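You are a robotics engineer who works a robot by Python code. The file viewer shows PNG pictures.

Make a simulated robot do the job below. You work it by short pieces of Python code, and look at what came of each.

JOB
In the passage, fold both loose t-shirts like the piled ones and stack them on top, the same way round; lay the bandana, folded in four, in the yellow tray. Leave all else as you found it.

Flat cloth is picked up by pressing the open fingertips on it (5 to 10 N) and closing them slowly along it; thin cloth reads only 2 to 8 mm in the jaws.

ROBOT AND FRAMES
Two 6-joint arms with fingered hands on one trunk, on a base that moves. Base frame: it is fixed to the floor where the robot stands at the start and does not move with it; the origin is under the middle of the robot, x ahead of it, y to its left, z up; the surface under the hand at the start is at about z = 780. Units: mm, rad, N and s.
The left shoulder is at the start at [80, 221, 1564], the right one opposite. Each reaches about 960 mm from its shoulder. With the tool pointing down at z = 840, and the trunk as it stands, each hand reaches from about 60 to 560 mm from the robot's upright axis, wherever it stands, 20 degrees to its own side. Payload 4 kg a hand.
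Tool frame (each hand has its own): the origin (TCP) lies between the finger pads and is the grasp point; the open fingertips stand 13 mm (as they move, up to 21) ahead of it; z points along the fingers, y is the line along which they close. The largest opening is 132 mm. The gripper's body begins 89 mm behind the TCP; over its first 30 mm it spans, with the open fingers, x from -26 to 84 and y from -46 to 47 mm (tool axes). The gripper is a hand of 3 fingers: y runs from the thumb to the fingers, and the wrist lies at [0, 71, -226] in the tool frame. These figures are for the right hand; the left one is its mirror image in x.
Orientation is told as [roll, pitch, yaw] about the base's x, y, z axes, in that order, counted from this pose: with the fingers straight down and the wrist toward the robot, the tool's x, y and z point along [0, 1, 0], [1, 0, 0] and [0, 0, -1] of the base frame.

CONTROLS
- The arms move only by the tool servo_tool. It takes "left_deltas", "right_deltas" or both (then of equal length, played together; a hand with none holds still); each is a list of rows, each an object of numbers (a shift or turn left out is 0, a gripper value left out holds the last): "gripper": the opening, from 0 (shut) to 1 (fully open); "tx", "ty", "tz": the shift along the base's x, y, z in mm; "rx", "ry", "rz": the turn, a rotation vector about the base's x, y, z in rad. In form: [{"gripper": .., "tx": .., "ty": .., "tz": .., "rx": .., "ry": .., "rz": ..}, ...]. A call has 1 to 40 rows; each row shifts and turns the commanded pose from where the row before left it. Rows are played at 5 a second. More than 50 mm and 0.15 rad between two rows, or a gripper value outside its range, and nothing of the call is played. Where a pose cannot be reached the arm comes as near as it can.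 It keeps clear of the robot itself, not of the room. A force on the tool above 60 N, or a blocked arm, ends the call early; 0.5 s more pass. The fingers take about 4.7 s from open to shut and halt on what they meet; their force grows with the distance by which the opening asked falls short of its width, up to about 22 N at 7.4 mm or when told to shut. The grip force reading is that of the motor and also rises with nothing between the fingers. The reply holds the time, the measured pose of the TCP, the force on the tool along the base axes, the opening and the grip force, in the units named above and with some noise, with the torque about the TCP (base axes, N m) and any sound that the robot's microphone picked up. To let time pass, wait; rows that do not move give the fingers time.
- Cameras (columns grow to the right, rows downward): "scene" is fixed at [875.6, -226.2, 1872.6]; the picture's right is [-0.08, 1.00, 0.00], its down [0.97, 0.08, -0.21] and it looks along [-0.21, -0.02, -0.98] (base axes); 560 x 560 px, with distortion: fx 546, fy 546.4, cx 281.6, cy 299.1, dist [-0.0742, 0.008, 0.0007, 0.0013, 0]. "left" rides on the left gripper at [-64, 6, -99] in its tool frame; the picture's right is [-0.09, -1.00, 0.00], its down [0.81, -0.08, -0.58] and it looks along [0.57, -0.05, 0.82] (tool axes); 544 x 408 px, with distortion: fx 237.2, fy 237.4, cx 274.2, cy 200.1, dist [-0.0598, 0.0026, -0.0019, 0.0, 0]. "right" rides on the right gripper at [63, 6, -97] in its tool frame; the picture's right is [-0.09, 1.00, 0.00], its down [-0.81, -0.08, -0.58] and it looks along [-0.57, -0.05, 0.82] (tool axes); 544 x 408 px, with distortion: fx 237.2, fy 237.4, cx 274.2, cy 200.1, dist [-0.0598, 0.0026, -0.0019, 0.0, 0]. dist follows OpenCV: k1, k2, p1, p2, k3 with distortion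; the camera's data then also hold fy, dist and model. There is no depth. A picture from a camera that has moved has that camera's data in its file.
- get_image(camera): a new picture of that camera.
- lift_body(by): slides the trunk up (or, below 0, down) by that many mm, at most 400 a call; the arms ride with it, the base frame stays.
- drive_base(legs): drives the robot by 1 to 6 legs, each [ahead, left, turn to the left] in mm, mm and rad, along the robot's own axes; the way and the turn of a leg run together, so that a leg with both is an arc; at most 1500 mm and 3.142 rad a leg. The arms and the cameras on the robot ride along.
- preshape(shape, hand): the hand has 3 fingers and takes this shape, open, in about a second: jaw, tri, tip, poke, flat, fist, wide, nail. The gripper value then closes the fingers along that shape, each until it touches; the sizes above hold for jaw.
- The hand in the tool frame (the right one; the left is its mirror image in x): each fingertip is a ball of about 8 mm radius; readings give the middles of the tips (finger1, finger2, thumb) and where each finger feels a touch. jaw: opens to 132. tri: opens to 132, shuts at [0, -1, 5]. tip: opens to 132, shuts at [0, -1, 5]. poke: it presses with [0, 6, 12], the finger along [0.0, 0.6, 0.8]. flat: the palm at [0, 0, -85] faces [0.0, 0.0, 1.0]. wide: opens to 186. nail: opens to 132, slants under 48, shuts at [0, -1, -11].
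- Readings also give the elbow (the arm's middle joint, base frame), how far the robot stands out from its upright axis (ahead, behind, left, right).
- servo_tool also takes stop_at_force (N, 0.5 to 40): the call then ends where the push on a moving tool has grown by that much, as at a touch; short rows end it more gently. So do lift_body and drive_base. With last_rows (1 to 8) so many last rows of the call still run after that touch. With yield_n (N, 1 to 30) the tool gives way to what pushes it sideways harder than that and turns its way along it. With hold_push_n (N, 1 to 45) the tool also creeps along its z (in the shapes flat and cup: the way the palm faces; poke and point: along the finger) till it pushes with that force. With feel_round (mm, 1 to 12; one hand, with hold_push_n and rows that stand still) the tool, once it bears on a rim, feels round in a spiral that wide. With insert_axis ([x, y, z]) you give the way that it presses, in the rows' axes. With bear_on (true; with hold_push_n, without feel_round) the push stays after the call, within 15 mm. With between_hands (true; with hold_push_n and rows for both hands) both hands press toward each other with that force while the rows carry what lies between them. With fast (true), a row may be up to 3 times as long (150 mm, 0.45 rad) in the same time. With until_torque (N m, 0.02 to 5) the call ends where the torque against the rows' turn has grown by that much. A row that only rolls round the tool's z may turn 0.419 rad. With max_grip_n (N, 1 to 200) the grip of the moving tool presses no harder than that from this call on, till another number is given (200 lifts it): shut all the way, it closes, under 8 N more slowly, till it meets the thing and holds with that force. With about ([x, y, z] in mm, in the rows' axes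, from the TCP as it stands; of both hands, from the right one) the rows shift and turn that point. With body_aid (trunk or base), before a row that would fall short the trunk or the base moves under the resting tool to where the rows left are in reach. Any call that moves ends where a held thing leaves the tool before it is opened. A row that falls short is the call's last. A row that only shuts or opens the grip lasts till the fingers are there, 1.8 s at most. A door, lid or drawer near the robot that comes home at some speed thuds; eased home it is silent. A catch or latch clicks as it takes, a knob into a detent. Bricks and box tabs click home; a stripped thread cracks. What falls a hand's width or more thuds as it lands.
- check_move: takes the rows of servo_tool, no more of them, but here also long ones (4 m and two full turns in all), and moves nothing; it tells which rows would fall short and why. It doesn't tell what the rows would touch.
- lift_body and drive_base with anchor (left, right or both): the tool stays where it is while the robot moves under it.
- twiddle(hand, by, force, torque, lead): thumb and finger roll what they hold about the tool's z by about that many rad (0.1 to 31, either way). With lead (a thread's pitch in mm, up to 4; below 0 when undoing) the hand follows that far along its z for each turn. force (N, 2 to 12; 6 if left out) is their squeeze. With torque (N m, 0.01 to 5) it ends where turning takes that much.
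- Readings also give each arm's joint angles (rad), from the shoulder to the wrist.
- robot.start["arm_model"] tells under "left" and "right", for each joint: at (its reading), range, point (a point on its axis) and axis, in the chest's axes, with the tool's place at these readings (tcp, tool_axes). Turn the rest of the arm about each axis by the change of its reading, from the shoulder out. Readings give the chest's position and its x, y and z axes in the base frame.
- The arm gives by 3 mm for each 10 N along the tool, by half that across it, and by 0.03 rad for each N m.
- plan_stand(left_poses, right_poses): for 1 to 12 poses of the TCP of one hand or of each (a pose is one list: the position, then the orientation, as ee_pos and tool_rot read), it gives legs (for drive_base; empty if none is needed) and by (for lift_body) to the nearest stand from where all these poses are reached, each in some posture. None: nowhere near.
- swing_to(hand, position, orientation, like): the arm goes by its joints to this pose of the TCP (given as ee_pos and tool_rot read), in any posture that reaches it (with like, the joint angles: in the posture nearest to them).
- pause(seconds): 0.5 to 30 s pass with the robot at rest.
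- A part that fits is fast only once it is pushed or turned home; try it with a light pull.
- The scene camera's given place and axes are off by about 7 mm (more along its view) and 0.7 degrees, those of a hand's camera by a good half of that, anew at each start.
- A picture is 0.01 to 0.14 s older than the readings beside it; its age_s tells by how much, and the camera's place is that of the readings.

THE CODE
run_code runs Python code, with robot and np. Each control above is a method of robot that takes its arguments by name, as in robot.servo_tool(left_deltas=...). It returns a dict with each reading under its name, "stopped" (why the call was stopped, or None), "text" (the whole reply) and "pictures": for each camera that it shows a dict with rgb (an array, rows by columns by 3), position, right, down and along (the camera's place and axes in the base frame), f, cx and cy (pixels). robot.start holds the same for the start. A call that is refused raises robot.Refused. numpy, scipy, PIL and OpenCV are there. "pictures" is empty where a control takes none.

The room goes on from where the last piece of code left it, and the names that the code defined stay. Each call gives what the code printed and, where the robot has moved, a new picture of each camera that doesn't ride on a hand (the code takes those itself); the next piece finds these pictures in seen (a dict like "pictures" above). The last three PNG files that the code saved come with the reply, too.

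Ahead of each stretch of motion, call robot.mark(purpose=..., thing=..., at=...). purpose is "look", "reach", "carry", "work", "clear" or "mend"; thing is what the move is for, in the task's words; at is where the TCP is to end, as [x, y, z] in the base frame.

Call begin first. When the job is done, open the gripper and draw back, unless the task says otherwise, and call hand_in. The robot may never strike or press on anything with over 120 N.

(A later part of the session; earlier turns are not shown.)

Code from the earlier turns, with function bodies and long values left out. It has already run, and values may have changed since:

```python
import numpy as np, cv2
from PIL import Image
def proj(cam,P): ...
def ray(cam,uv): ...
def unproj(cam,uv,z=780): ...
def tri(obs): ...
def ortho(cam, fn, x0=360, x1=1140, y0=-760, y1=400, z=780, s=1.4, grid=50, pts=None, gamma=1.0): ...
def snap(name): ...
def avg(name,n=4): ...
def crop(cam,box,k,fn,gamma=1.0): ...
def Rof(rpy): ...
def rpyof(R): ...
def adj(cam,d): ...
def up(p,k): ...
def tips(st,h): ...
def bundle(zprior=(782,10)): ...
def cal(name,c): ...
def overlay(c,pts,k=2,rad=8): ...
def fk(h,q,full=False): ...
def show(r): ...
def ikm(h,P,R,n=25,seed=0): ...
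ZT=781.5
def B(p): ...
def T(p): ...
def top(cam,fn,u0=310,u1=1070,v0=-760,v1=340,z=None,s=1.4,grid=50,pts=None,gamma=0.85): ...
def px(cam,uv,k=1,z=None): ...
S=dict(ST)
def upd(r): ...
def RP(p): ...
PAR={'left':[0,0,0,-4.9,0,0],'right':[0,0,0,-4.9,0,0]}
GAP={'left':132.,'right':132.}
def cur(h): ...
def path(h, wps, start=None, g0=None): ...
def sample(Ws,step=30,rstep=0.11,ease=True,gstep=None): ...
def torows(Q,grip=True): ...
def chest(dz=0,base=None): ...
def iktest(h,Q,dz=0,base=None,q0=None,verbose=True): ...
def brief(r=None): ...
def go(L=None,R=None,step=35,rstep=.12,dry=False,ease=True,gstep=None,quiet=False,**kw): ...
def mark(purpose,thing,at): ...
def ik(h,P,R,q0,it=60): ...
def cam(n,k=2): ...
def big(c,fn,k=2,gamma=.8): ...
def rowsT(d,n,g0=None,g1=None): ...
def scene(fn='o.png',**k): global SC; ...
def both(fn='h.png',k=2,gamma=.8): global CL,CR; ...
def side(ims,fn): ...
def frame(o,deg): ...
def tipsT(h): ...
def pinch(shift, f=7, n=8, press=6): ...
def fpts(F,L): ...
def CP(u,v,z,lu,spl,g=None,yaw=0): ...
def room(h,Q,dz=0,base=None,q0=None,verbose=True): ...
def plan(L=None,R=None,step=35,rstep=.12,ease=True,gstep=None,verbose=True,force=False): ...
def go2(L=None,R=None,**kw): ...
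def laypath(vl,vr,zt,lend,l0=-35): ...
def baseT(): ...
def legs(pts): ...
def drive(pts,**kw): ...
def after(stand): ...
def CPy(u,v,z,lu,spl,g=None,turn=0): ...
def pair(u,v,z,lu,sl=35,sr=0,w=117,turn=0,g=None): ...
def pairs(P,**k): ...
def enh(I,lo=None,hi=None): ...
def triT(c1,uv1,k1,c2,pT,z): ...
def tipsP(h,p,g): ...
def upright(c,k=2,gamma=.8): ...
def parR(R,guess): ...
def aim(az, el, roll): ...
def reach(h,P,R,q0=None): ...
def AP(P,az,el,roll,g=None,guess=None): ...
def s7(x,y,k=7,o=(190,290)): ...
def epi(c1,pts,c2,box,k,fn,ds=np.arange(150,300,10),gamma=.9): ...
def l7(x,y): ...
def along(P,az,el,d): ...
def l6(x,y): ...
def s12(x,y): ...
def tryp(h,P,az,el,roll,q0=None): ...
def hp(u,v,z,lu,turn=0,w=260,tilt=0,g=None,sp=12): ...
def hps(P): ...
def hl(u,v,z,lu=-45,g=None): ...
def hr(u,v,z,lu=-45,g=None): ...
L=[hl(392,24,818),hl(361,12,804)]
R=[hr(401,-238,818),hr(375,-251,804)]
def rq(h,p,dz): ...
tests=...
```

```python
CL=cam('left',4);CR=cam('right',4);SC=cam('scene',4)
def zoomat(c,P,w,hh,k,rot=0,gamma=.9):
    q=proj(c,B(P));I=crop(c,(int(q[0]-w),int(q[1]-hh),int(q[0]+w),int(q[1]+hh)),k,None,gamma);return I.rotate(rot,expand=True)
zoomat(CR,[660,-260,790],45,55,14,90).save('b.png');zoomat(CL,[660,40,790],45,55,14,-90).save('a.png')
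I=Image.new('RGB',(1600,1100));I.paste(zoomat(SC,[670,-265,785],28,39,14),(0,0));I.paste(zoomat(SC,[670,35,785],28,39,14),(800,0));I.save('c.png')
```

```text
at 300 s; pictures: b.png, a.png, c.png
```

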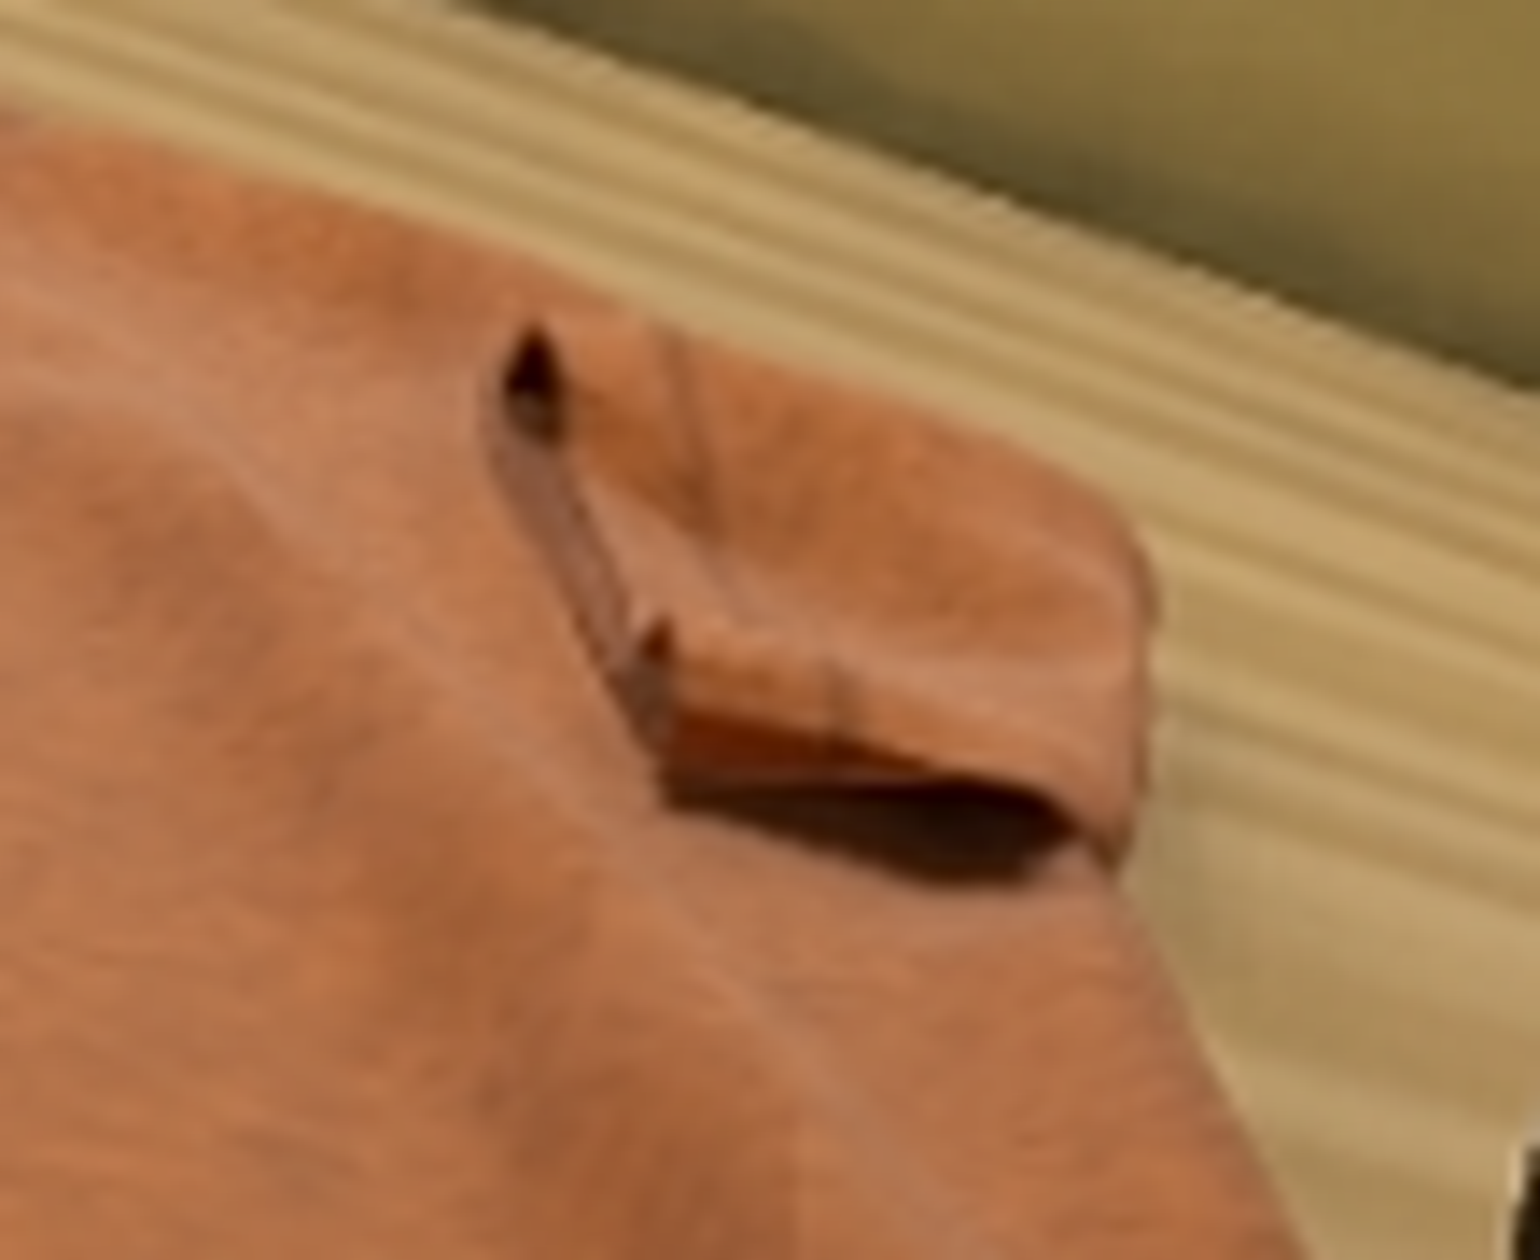

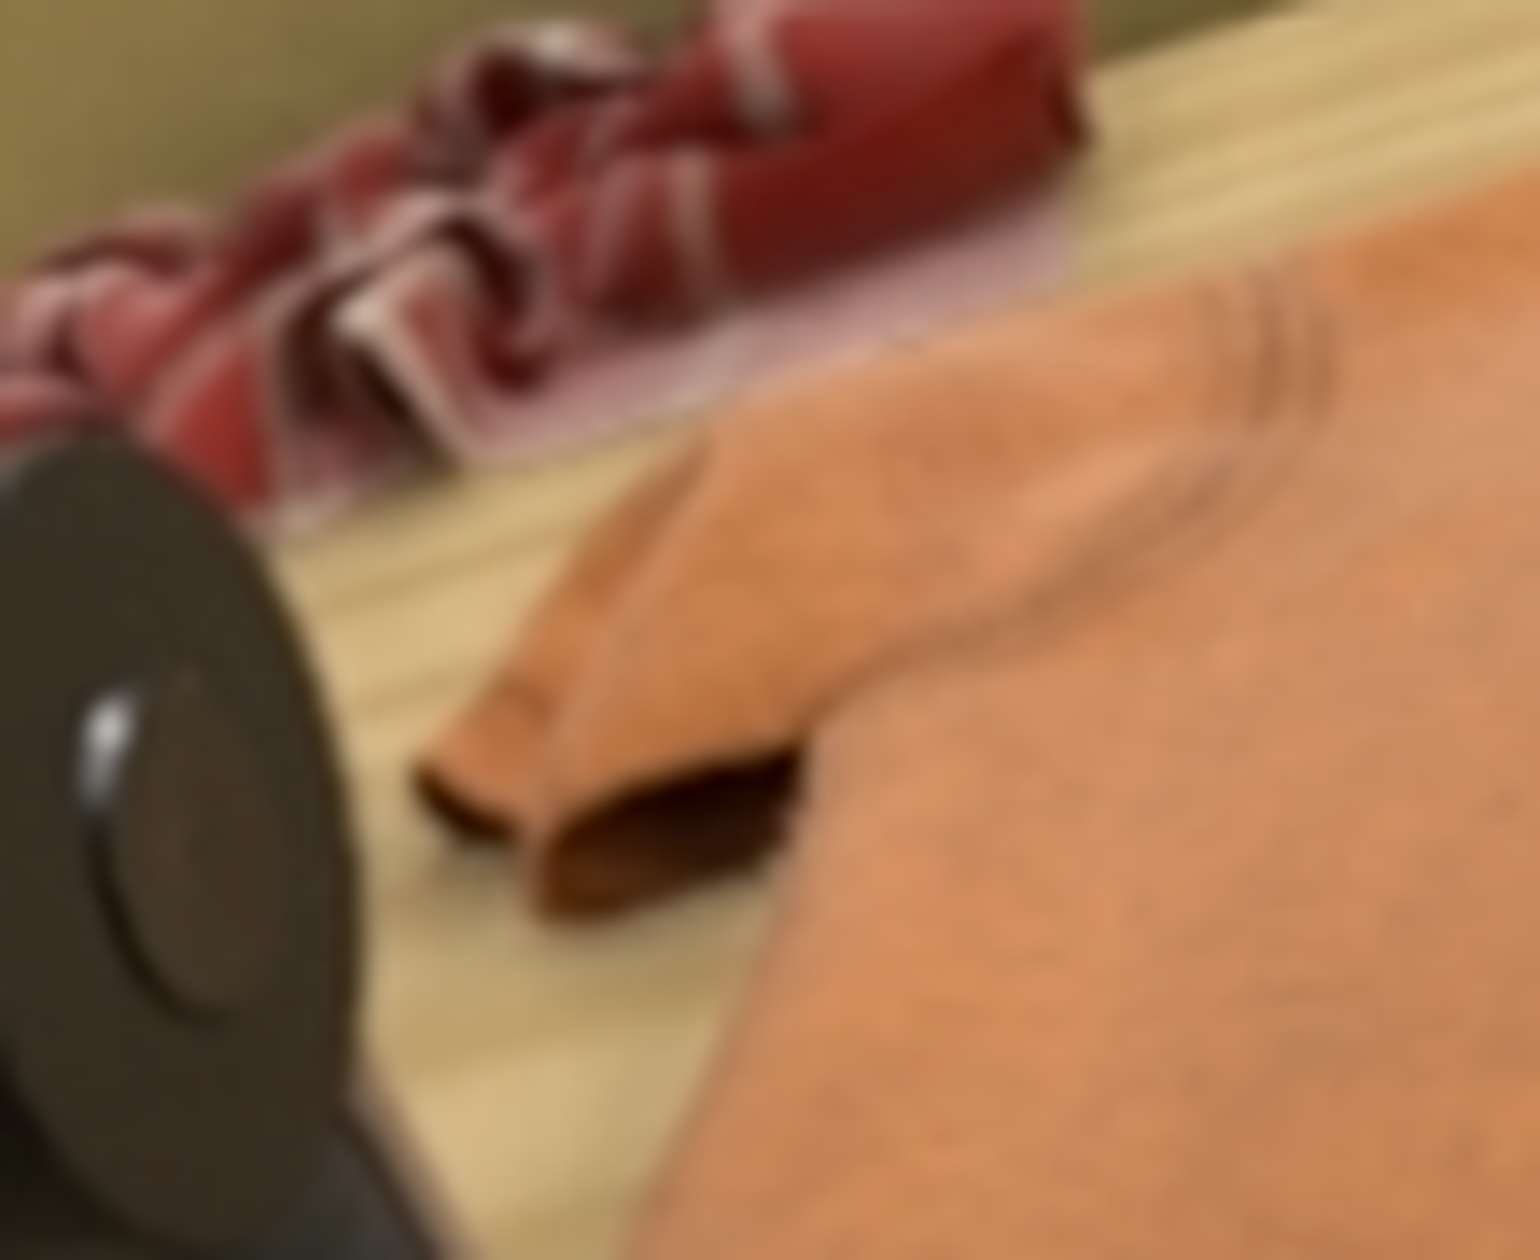

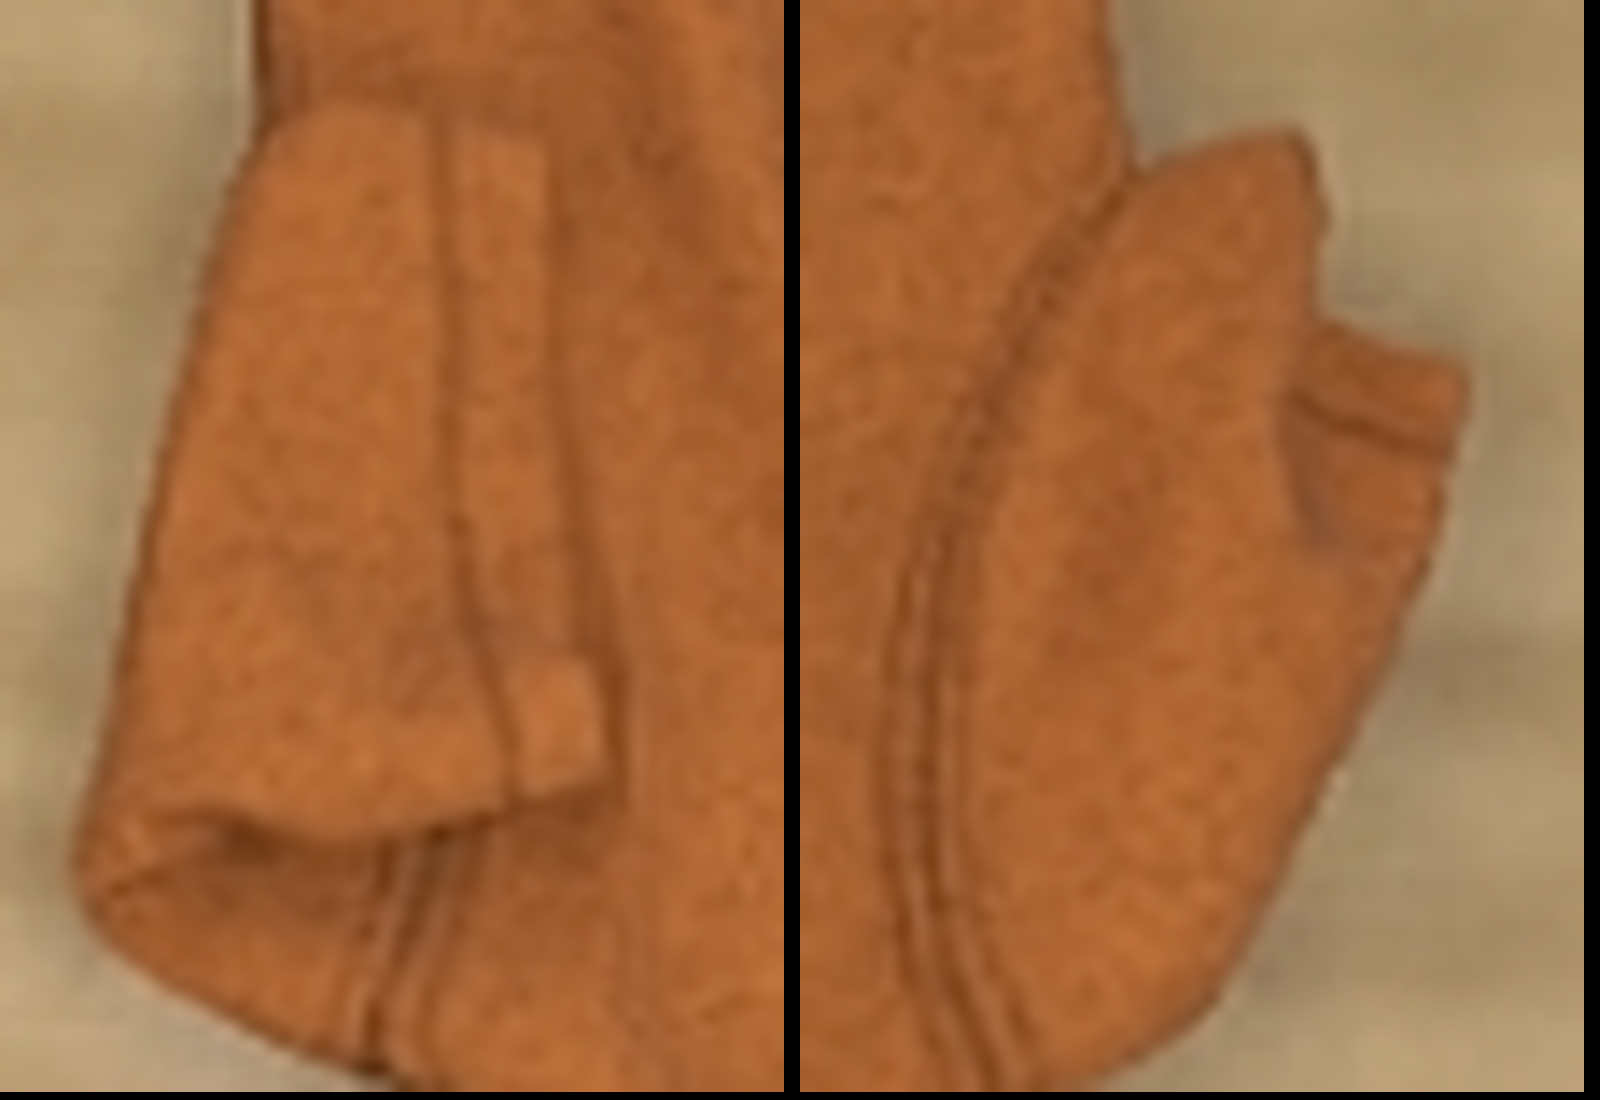

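```python
mark('clear','orange t-shirt',[335,-251,830])
L=[hl(366,13,811,g=20),hl(340,16,812,g=24),hl(325,12,845,g=24)];R=[hr(380,-252,811,g=20),hr(352,-255,812,g=24),hr(330,-256,845,g=26)]
r=go2(L,R,step=14)
scene('o.png',u0=300,u1=900,v0=-450,v1=280,s=2)
# the way on to the fold poses, 272 mm higher
Lp=[[340,-30,980,30,-22,4,24],[366,-200,1110,80,-4,0,24],[372,-255,1125,90,0,0,24]]
Rp=[[440,-270,1000,-40,-32,-8,26],[640,-255,1130,-130,-6,0,26],[690,-250,1140,-155,0,0,26]]
plan(Lp,Rp)
```

```text
left [324.5  12.4 844.7 -12.2 -44.1   9.3] F [2.5, -2.7, 1.2] gap 22.8 grip 0.0
right [ 330.5 -255.6  844.8   11.9  -43.8   -9.7] F [-1.7, 1.4, 0.6] gap 26.2 grip 0.1
t 303.1 stopped None chest z 1586.0 base [5.9, -84.9, 0.078]
  > left joints allow a turn about the tool's z of: [3.665, -2.269]
  > right joints allow a turn about the tool's z of: [1.222, -2.793]
  > stops so far: 1
28 rows every row is in reach
left OK bad [] elbow v 51..208 u -30..155 z>1207 | wrist v -184..36 u 217..372 z>1054 | cam v>-249 | j3>1.59 j5<1.73 j6<2.50
right OK bad [] elbow v -333..-296 u -64..294 z>1207 | wrist v -355..-280 u 224..626 z>1055 | cam v>-325 | j3>1.42 j5<1.80 j6<2.77
at 303 s; pictures: scene, o.png
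```

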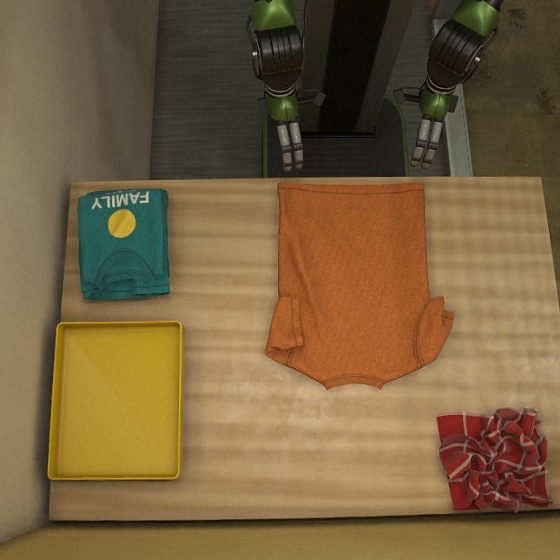

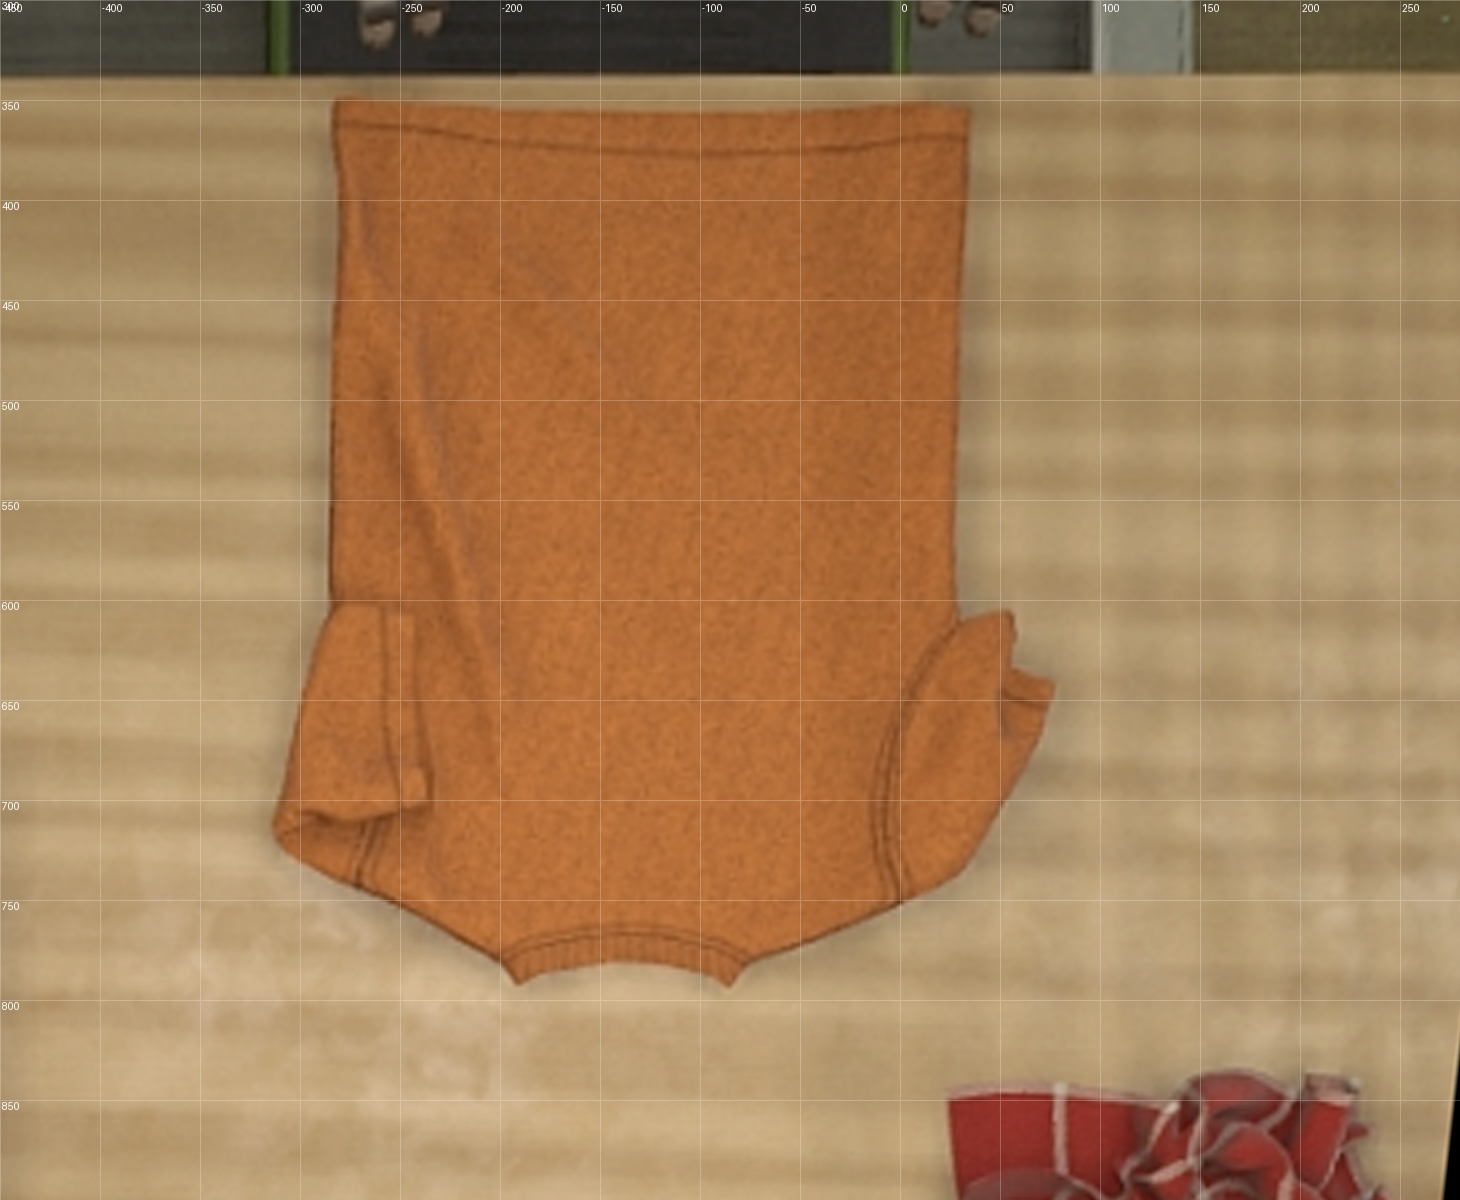

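```python
F=frame((355,-124.5),-1.8)
Lp=[[340,-30,975,30,-22,4,24],[366,-200,1095,80,-4,0,24],[371,-256,1108,89,0,0,24]]
Rp=[[440,-270,1000,-40,-32,-8,26],[640,-255,1115,-130,-6,0,26],[692,-251,1122,-155,0,0,26]]
mark('reach','orange t-shirt right sleeve and hem corner',[694,-251,799])
r=go2(Lp,Rp,quiet=True)
print({h:T(S[h+'_elbow']).round() for h in('left','right')})
r=upd(robot.lift_body(by=-272))
for h in('left','right'): PAR[h]=list(cur(h))
brief(r)
CL=cam('left',3);CR=cam('right',3)
big(CL,'a.png',2);big(CR,'b.png',3)
top(CR,'c.png',u0=620,u1=760,v0=-330,v1=-190,z=ZT+10,s=8,grid=20)
```

```text
28 rows left hand would fall short: row 26, 27, 28 (row 26: the arm would meet the other arm; short by 15.0 mm and 0.035 rad; another posture of the arm reaches the last pose; with body_aid the robot looks for a place from which the rows are in reach)
Traceback (most recent call last):
  File "code107", line 5, in <module>
    r=go2(Lp,Rp,quiet=True)
  File "code36", line 26, in go2
    if not plan(L,R,verbose=False,**k): raise RuntimeError('path not clear')
                                        ^^^^^^^^^^^^^^^^^^^^^^^^^^^^^^^^^^^^
RuntimeError: path not clear
at 303 s; pictures: scene
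```

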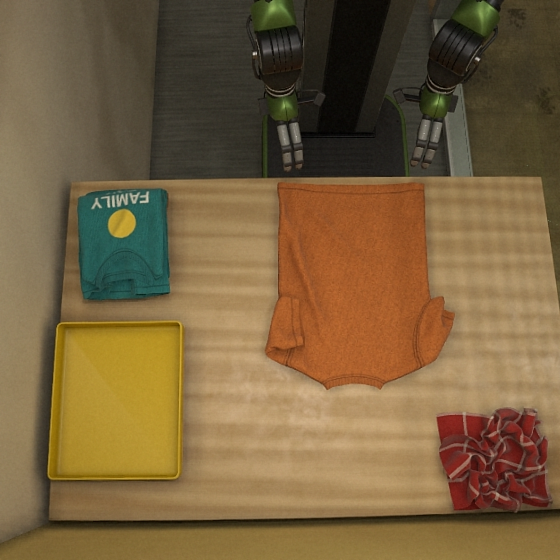

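```python
for dz in(-272,-316,-350):
    Lp=[[440,0,980,-50,-32,12,26],[620,-170,830-dz,-140,-8,5,26],[692,-251,845-dz,-172,0,0,26]]
    Rp=[[335,-256,970,-20,-24,-6,24],[362,-256,830-dz,-75,-5,0,24],[371,-256,835-dz,-92,0,0,24]]
    print(dz);plan(Lp,Rp)
    print([rq('left',p,dz) for p in([694,-251,798,-172,0,0],[690,-170,890,-172,0,0],[680,-76,810,-172,0,0])],[rq('right',p,dz) for p in([371,-256,796,-92,0,0],[371,-185,815,-92,0,0],[371,-130,806,-92,0,14],[371,-100,860,-92,0,0])])
```

```text
-272
27 rows right hand would fall short: row 11, 12, 13, 15 (row 11: joint 5 at its end (1 is at the shoulder); short by 7.0 mm and 0.035 rad; another posture of the arm reaches the last pose; with body_aid the robot looks for a place from which the rows are in reach)
left OK bad [] elbow v -63..208 u -24..350 z>1207 | wrist v -261..34 u 217..622 z>1054 | cam v>-173 | j3>0.46 j5<1.81 j6<2.18
right OK bad [(11, 8, np.float64(0.03)), (12, 14, np.float64(0.06)), (13, 19, np.float64(0.08)), (14, 22, np.float64(0.1)), (15, 24, np.float64(0.11)), (16, 24, np.float64(0.11)), (17, 24, np.float64(0.11)), (18, 22, np.float64(0.1)), (19, 20, np.float64(0.09)), (20, 16, np.float64(0.07)), (21, 12, np.float64(0.06)), (22, 8, np.float64(0.03)), (23, 3, np.float64(0.01))] elbow v -333..-304 u -66..49 z>1208 | wrist v -327..-280 u 224..369 z>1055 | cam v>-265 | j3>1.62 j5<2.01 j6<1.87
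['    -    ', '1.06/1.27', '1.17/1.14'] ['2.14/1.86', '2.17/1.76', '2.08/1.73', '2.20/1.73']
-316
27 rows right hand would fall short: row 11, 12, 13, 14, 15, 16, 18 (row 11: joint 5 at its end (1 is at the shoulder); short by 18.0 mm and 0.07 rad; no clear posture reaches the last pose from here; it does with the base -71.0 mm ahead and -71.0 to the left; it does with the tool turned by [0.192, -0.175, 0.0] rad about the base axes; with body_aid the robot looks for a place from which the rows are in reach)
left OK bad [] elbow v -59..208 u -24..344 z>1207 | wrist v -261..34 u 217..622 z>1054 | cam v>-173 | j3>0.68 j5<1.85 j6<2.28
right OK bad [(10, 6, np.float64(0.03)), (11, 17, np.float64(0.07)), (12, 25, np.float64(0.11)), (13, 33, np.float64(0.15)), (14, 38, np.float64(0.17)), (15, 42, np.float64(0.19)), (16, 45, np.float64(0.2)), (17, 46, np.float64(0.21)), (18, 45, np.float64(0.21)), (19, 43, np.float64(0.2)), (20, 40, np.float64(0.18)), (21, 36, np.float64(0.16)), (22, 31, np.float64(0.14)), (23, 26, np.float64(0.12)), (24, 21, np.float64(0.1)), (25, 16, np.float64(0.07)), (26, 12, np.float64(0.06)), (27, 11, np.float64(0.05))] elbow v -333..-304 u -66..70 z>1207 | wrist v -327..-280 u 224..369 z>1055 | cam v>-265 | j3>1.62 j5<2.01 j6<1.99
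['0.40/0.97', '1.13/1.36', '1.27/1.25'] ['2.23/1.96', '2.26/1.87', '2.16/1.86', '2.27/1.85']
-350
27 rows right hand would fall short: row 10, 11, 12, 13, 14, 15, 16, 17, 19 (row 10: joint 5 at its end (1 is at the shoulder); short by 10.0 mm and 0.035 rad; no clear posture reaches the last pose from here; it does with the base -71.0 mm ahead and -71.0 to the left; it does with the tool turned by [0.192, -0.175, 0.0] rad about the base axes; with body_aid the robot looks for a place from which the rows are in reach)
left OK bad [] elbow v -59..208 u -24..344 z>1207 | wrist v -261..34 u 217..622 z>1054 | cam v>-173 | j3>0.77 j5<1.89 j6<2.33
right OK bad [(10, 11, np.float64(0.05)), (11, 23, np.float64(0.1)), (12, 34, np.float64(0.15)), (13, 43, np.float64(0.19)), (14, 51, np.float64(0.23)), (15, 57, np.float64(0.26)), (16, 61, np.float64(0.28)), (17, 63, np.float64(0.29)), (18, 64, np.float64(0.29)), (19, 63, np.float64(0.29)), (20, 60, np.float64(0.27)), (21, 55, np.float64(0.25)), (22, 50, np.float64(0.23)), (23, 45, np.float64(0.2)), (24, 40, np.float64(0.18)), (25, 35, np.float64(0.16)), (26, 31, np.float64(0.14)), (27, 29, np.float64(0.13))] elbow v -333..-304 u -66..93 z>1207 | wrist v -329..-280 u 224..369 z>1055 | cam v>-265 | j3>1.62 j5<2.01 j6<2.09
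['0.61/1.10', '1.18/1.43', '1.34/1.33'] ['    -    ', '2.33/1.95', '2.22/1.95', '2.32/1.94']
at 303 s; pictures: scene
```

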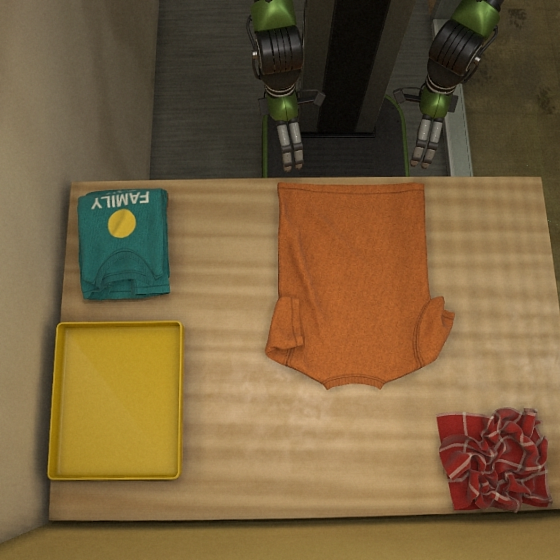

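```python
dz=-285
print([rq('left',p,dz) for p in([694,-251,798,-177,0,6],[690,-170,890,-177,0,4],[680,-76,810,-177,0,0])],[rq('right',p,dz) for p in([371,-256,796,-98,0,0],[371,-215,835,-98,0,0],[371,-185,815,-98,0,0],[371,-130,806,-98,0,14],[371,-100,860,-98,0,0])])
Lp=[[440,0,980,-50,-32,12,26],[620,-170,830-dz,-140,-8,8,26],[692,-251,842-dz,-177,0,6,26]]
Rp=[[338,-256,950,-45,-28,-6,24],[362,-256,800-dz,-88,-9,0,24],[371,-256,826-dz,-98,0,0,24]]
if plan(Lp,Rp):
    mark('reach','orange t-shirt right sleeve and hem corner',[694,-251,799])
    r=go2(Lp,Rp,quiet=True)
    r=upd(robot.lift_body(by=dz))
    for h in('left','right'): PAR[h]=list(cur(h))
    brief(r)
    CL=cam('left',3);CR=cam('right',3)
    big(CL,'a.png',3);big(CR,'b.png',2)
    top(CL,'c.png',u0=620,u1=760,v0=-330,v1=-190,z=ZT+10,s=8,grid=20)
```

```text
['0.51/0.86', '1.15/1.26', '1.22/1.15'] ['2.18/1.83', '2.27/1.84', '2.22/1.73', '2.12/1.71', '2.24/1.71']
30 rows every row is in reach
left OK bad [] elbow v -39..208 u -24..336 z>1207 | wrist v -231..34 u 217..621 z>1054 | cam v>-161 | j3>0.74 j5<1.83 j6<2.36
right OK bad [] elbow v -333..-291 u -67..43 z>1209 | wrist v -333..-280 u 224..361 z>1055 | cam v>-273 | j3>1.62 j5<1.90 j6<1.95
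left [ 692.8 -251.5  841.9 -177.    -0.1    5.9] F [-0.1, -0.3, 0.6] gap 24.5 grip 0.1
right [ 370.9 -255.9  826.4  -97.9    0.2    0.3] F [0.5, 0.6, 0.4] gap 25.2 grip 0.0
t 314.4 stopped None chest z 1301.5 base [5.9, -84.9, 0.078]
  > stops so far: 1
at 314 s; pictures: scene, a.png, b.png, c.png
```

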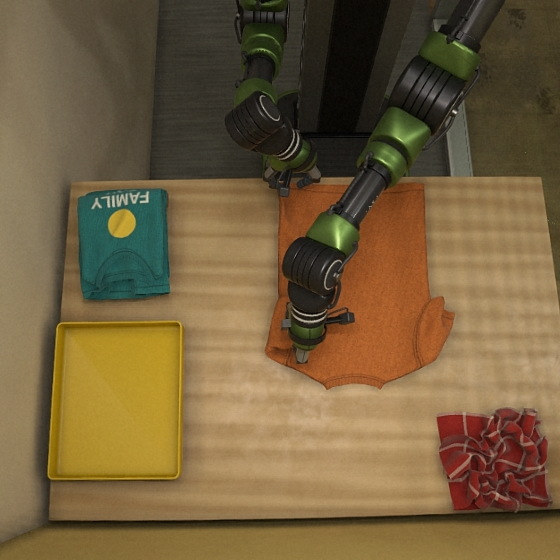

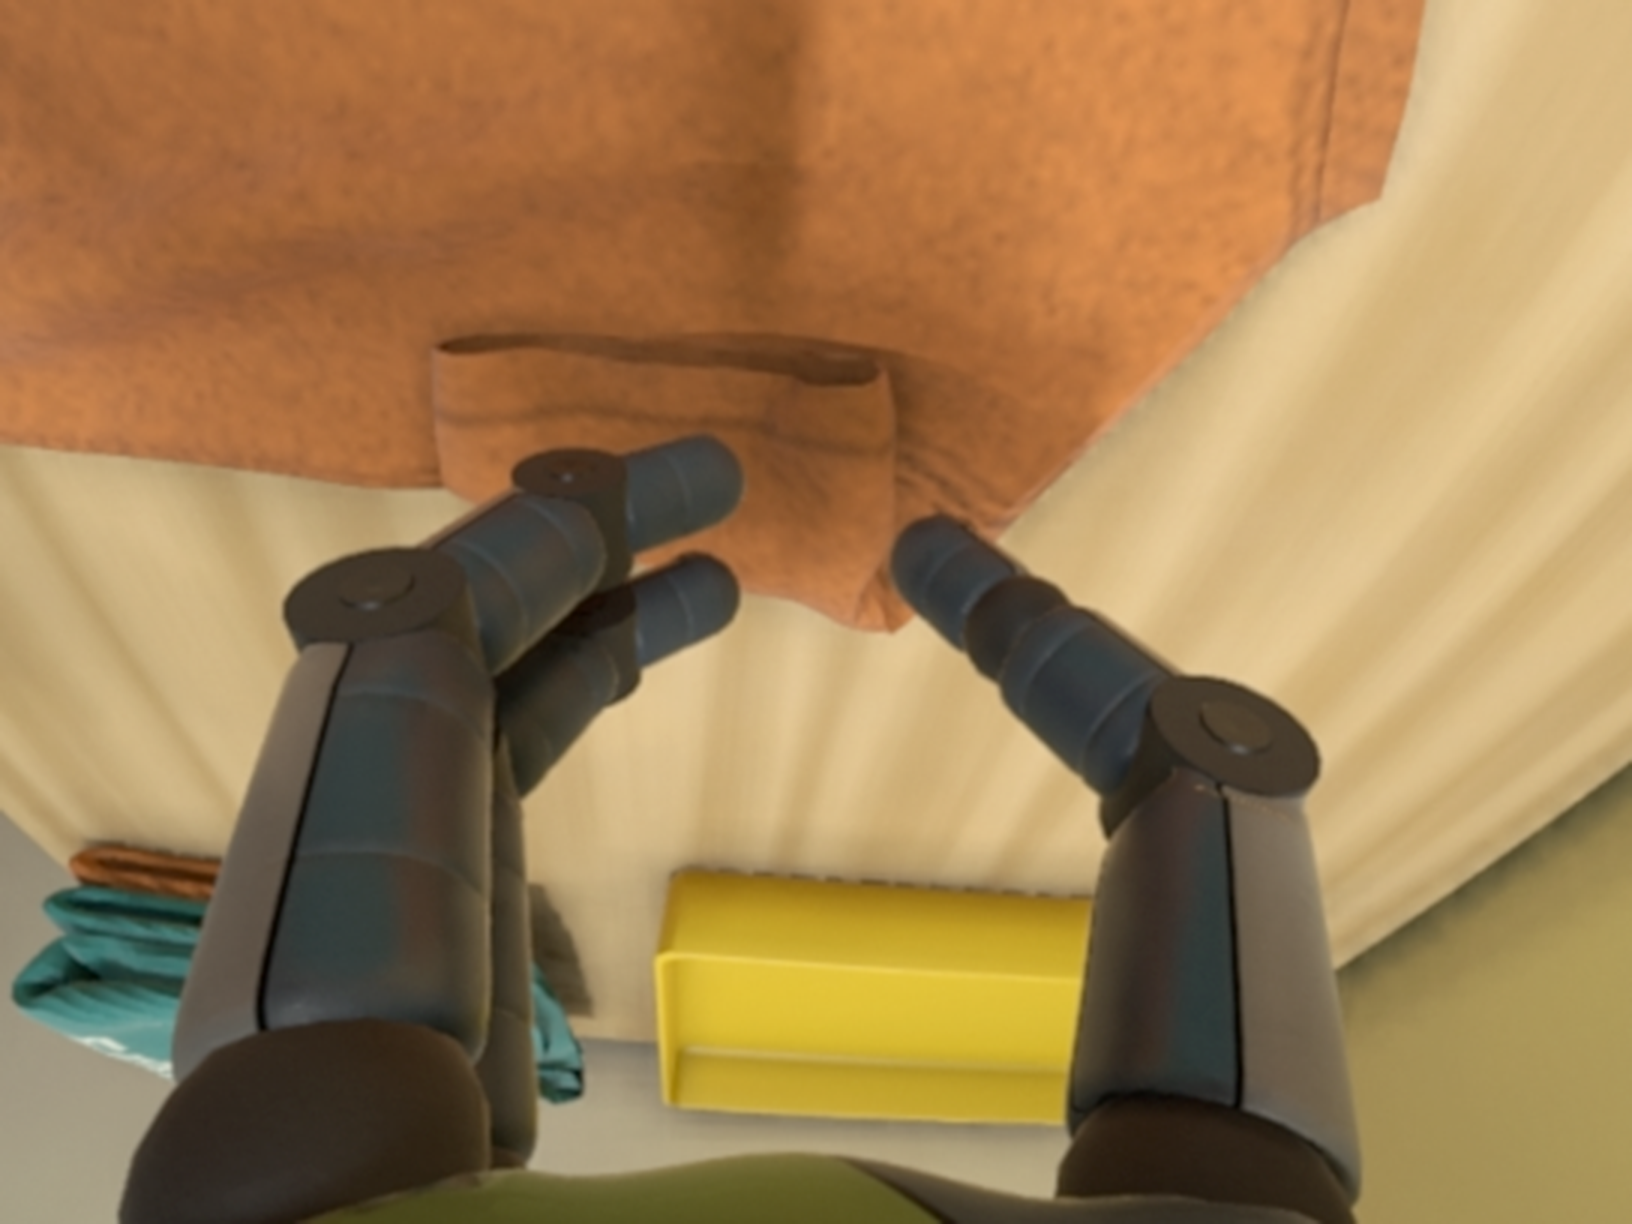

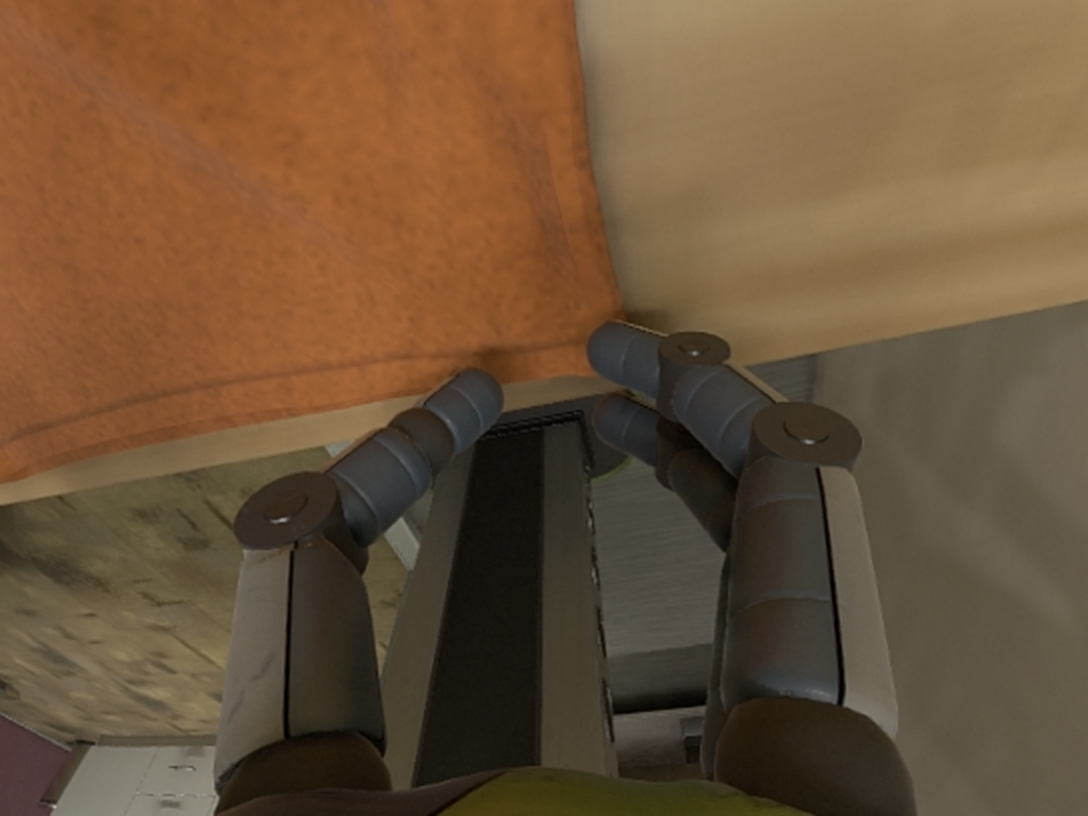

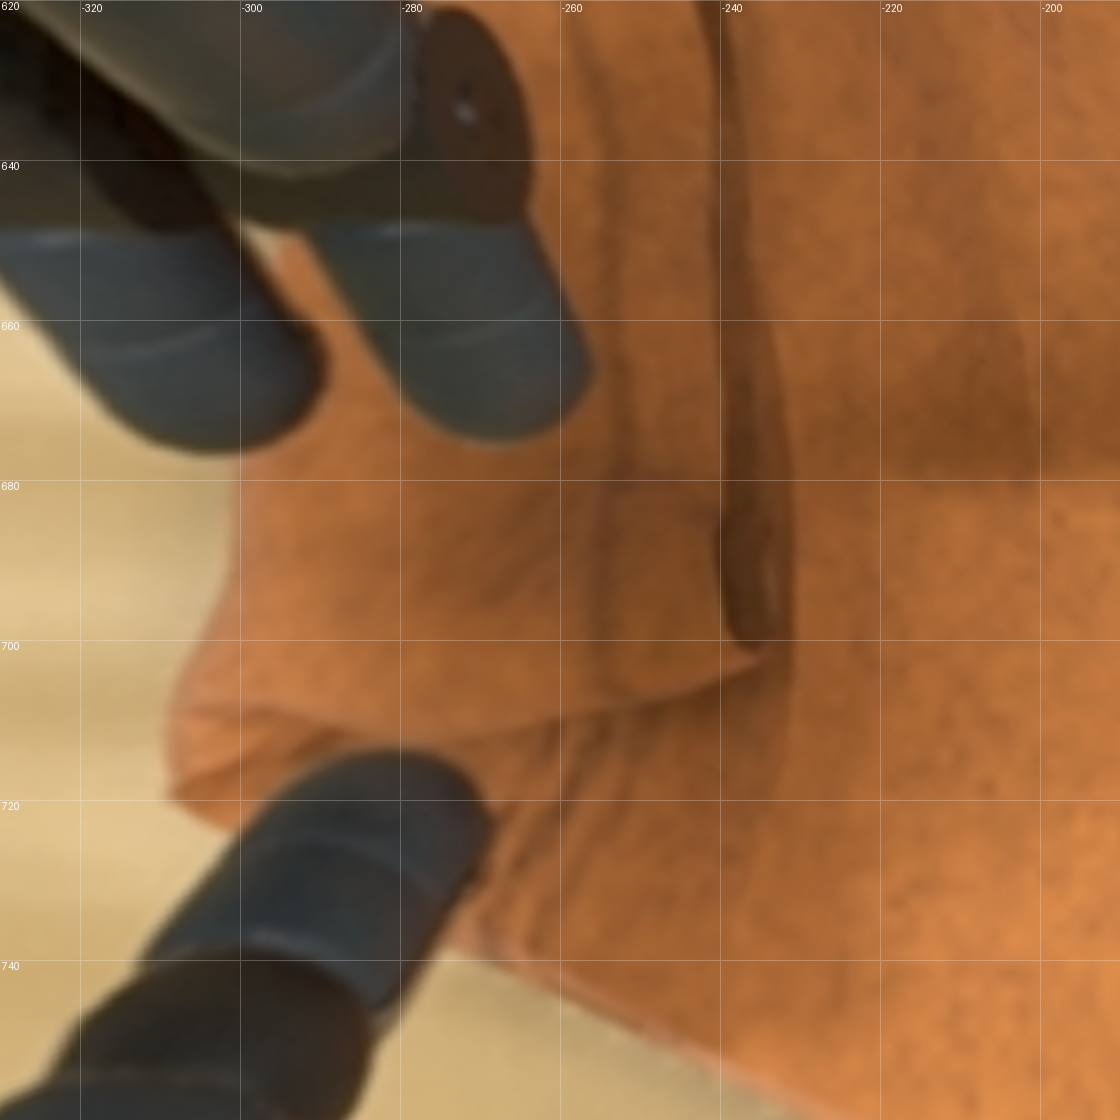

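```python
r=go2([[695.5,-252,800.5,-175,0,6,28]],[[371,-256.5,799,-96,0,0,24]],step=12,stop_at_force=4)
c1=cam('left',1)
r=upd(robot.servo_tool(left_deltas=rowsT([-2,0,0],6,28,0)+[{}]*2));GAP['left']=0;brief(r)
CL=cam('left',2)
side([crop(c1,(180,110,360,260),5,None,.7),crop(CL,(180,110,360,260),5,None,.7)],'a.png')
```

```text
left [ 695.4 -251.7  800.9 -175.    -0.     6.1] F [-0.3, -0.6, 1.1] gap 26.2 grip 0.0
right [ 371.  -256.6  798.9  -96.4   -0.    -0.4] F [0.3, 0.9, 0.3] gap 25.2 grip 0.0
t 317.2 stopped None chest z 1301.4 base [5.9, -84.9, 0.078]
  > left joints allow a turn about the tool's z of: [0.524, -0.175]
  > right joints allow a turn about the tool's z of: [1.047, -0.175]
  > stops so far: 1
left [ 694.  -251.4  800.5 -175.    -0.     6.1] F [-0.1, -0.7, 0.8] gap 6.5 grip 21.7
right [ 371.  -256.6  798.9  -96.4   -0.    -0.4] F [0.4, 0.7, 0.3] gap 25.2 grip 0.1
t 319.4 stopped None chest z 1301.4 base [5.9, -84.9, 0.078]
  > left_mean force: [-0.14, -0.75, 0.67]
  > right_mean force: [0.26, 0.73, 0.36]
  > left joints allow a turn about the tool's z of: [0.524, -0.175]
  > stops so far: 1
at 319 s; pictures: scene, a.png
```

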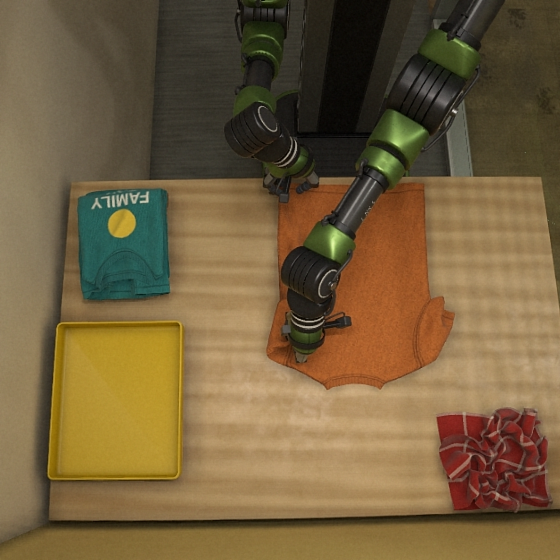

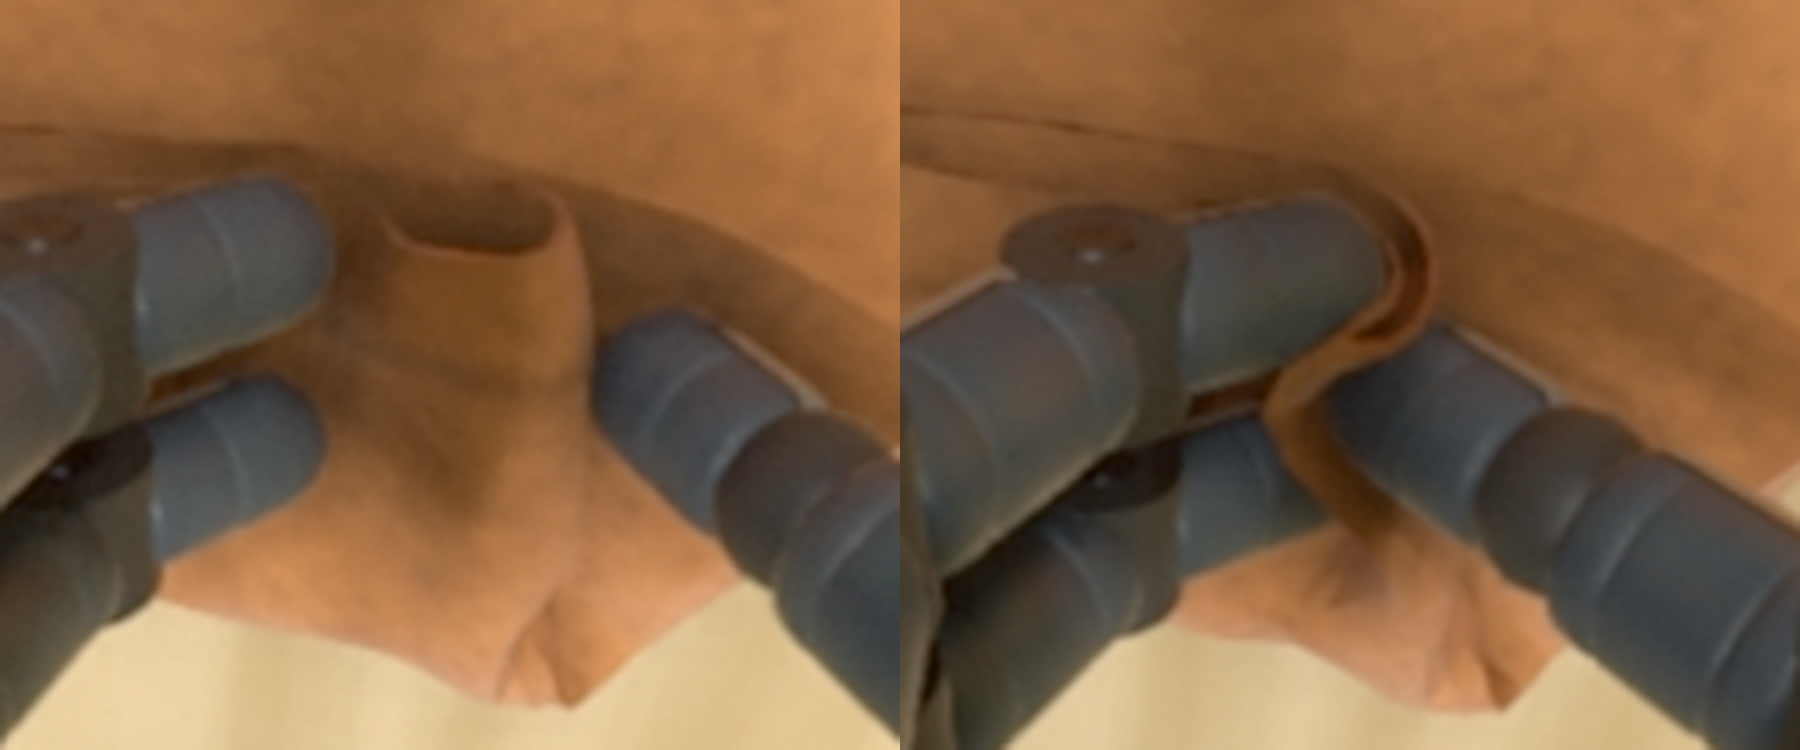

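```python
pinch({'right':(0.5,17)})
print(F.inv(cur('right')),F.inv(cur('left')))
mark('work','orange t-shirt right side',F(325,56,812))
L=[F(340,-112,835,-174,0,5),F(334,-90,872,-175,0,4)];R=[F(20,-113,808,-95,0,0),F(20,-104,824,-95,0,0)]
r=go2(L,R,step=16)
both('h.png');scene('o.png',u0=300,u1=850,v0=-400,v1=150,s=2)
```

```text
pressed {'right': (np.float64(796.0), [0.0, -0.5, 7.9])}
left [ 693.2 -251.7  801.1 -175.    -0.     6.1] F [-0.1, -0.3, 0.8] gap 6.5 grip 22.4
right [ 372.1 -239.8  793.3  -95.9   -0.    -0.1] F [0.7, -1.6, 6.9] gap 9.2 grip 21.9
t 323.1 stopped None chest z 1301.4 base [5.9, -84.9, 0.078]
[  20.692 -114.665] [ 342.061 -116.547]
left [ 686.3 -225.1  871.5 -176.6    0.     4.1] F [-0.3, -0.5, 0.4] gap 6.5 grip 21.5
right [ 371.6 -228.8  821.4  -96.8    0.1   -0.1] F [0.5, 0.0, -0.9] gap 8.5 grip 21.7
t 325.0 stopped None chest z 1301.4 base [5.9, -84.9, 0.078]
  > left joints allow a turn about the tool's z of: [0.349, -0.873]
  > right joints allow a turn about the tool's z of: [1.047, -0.175]
  > stops so far: 1
at 325 s; pictures: scene, h.png, o.png
```

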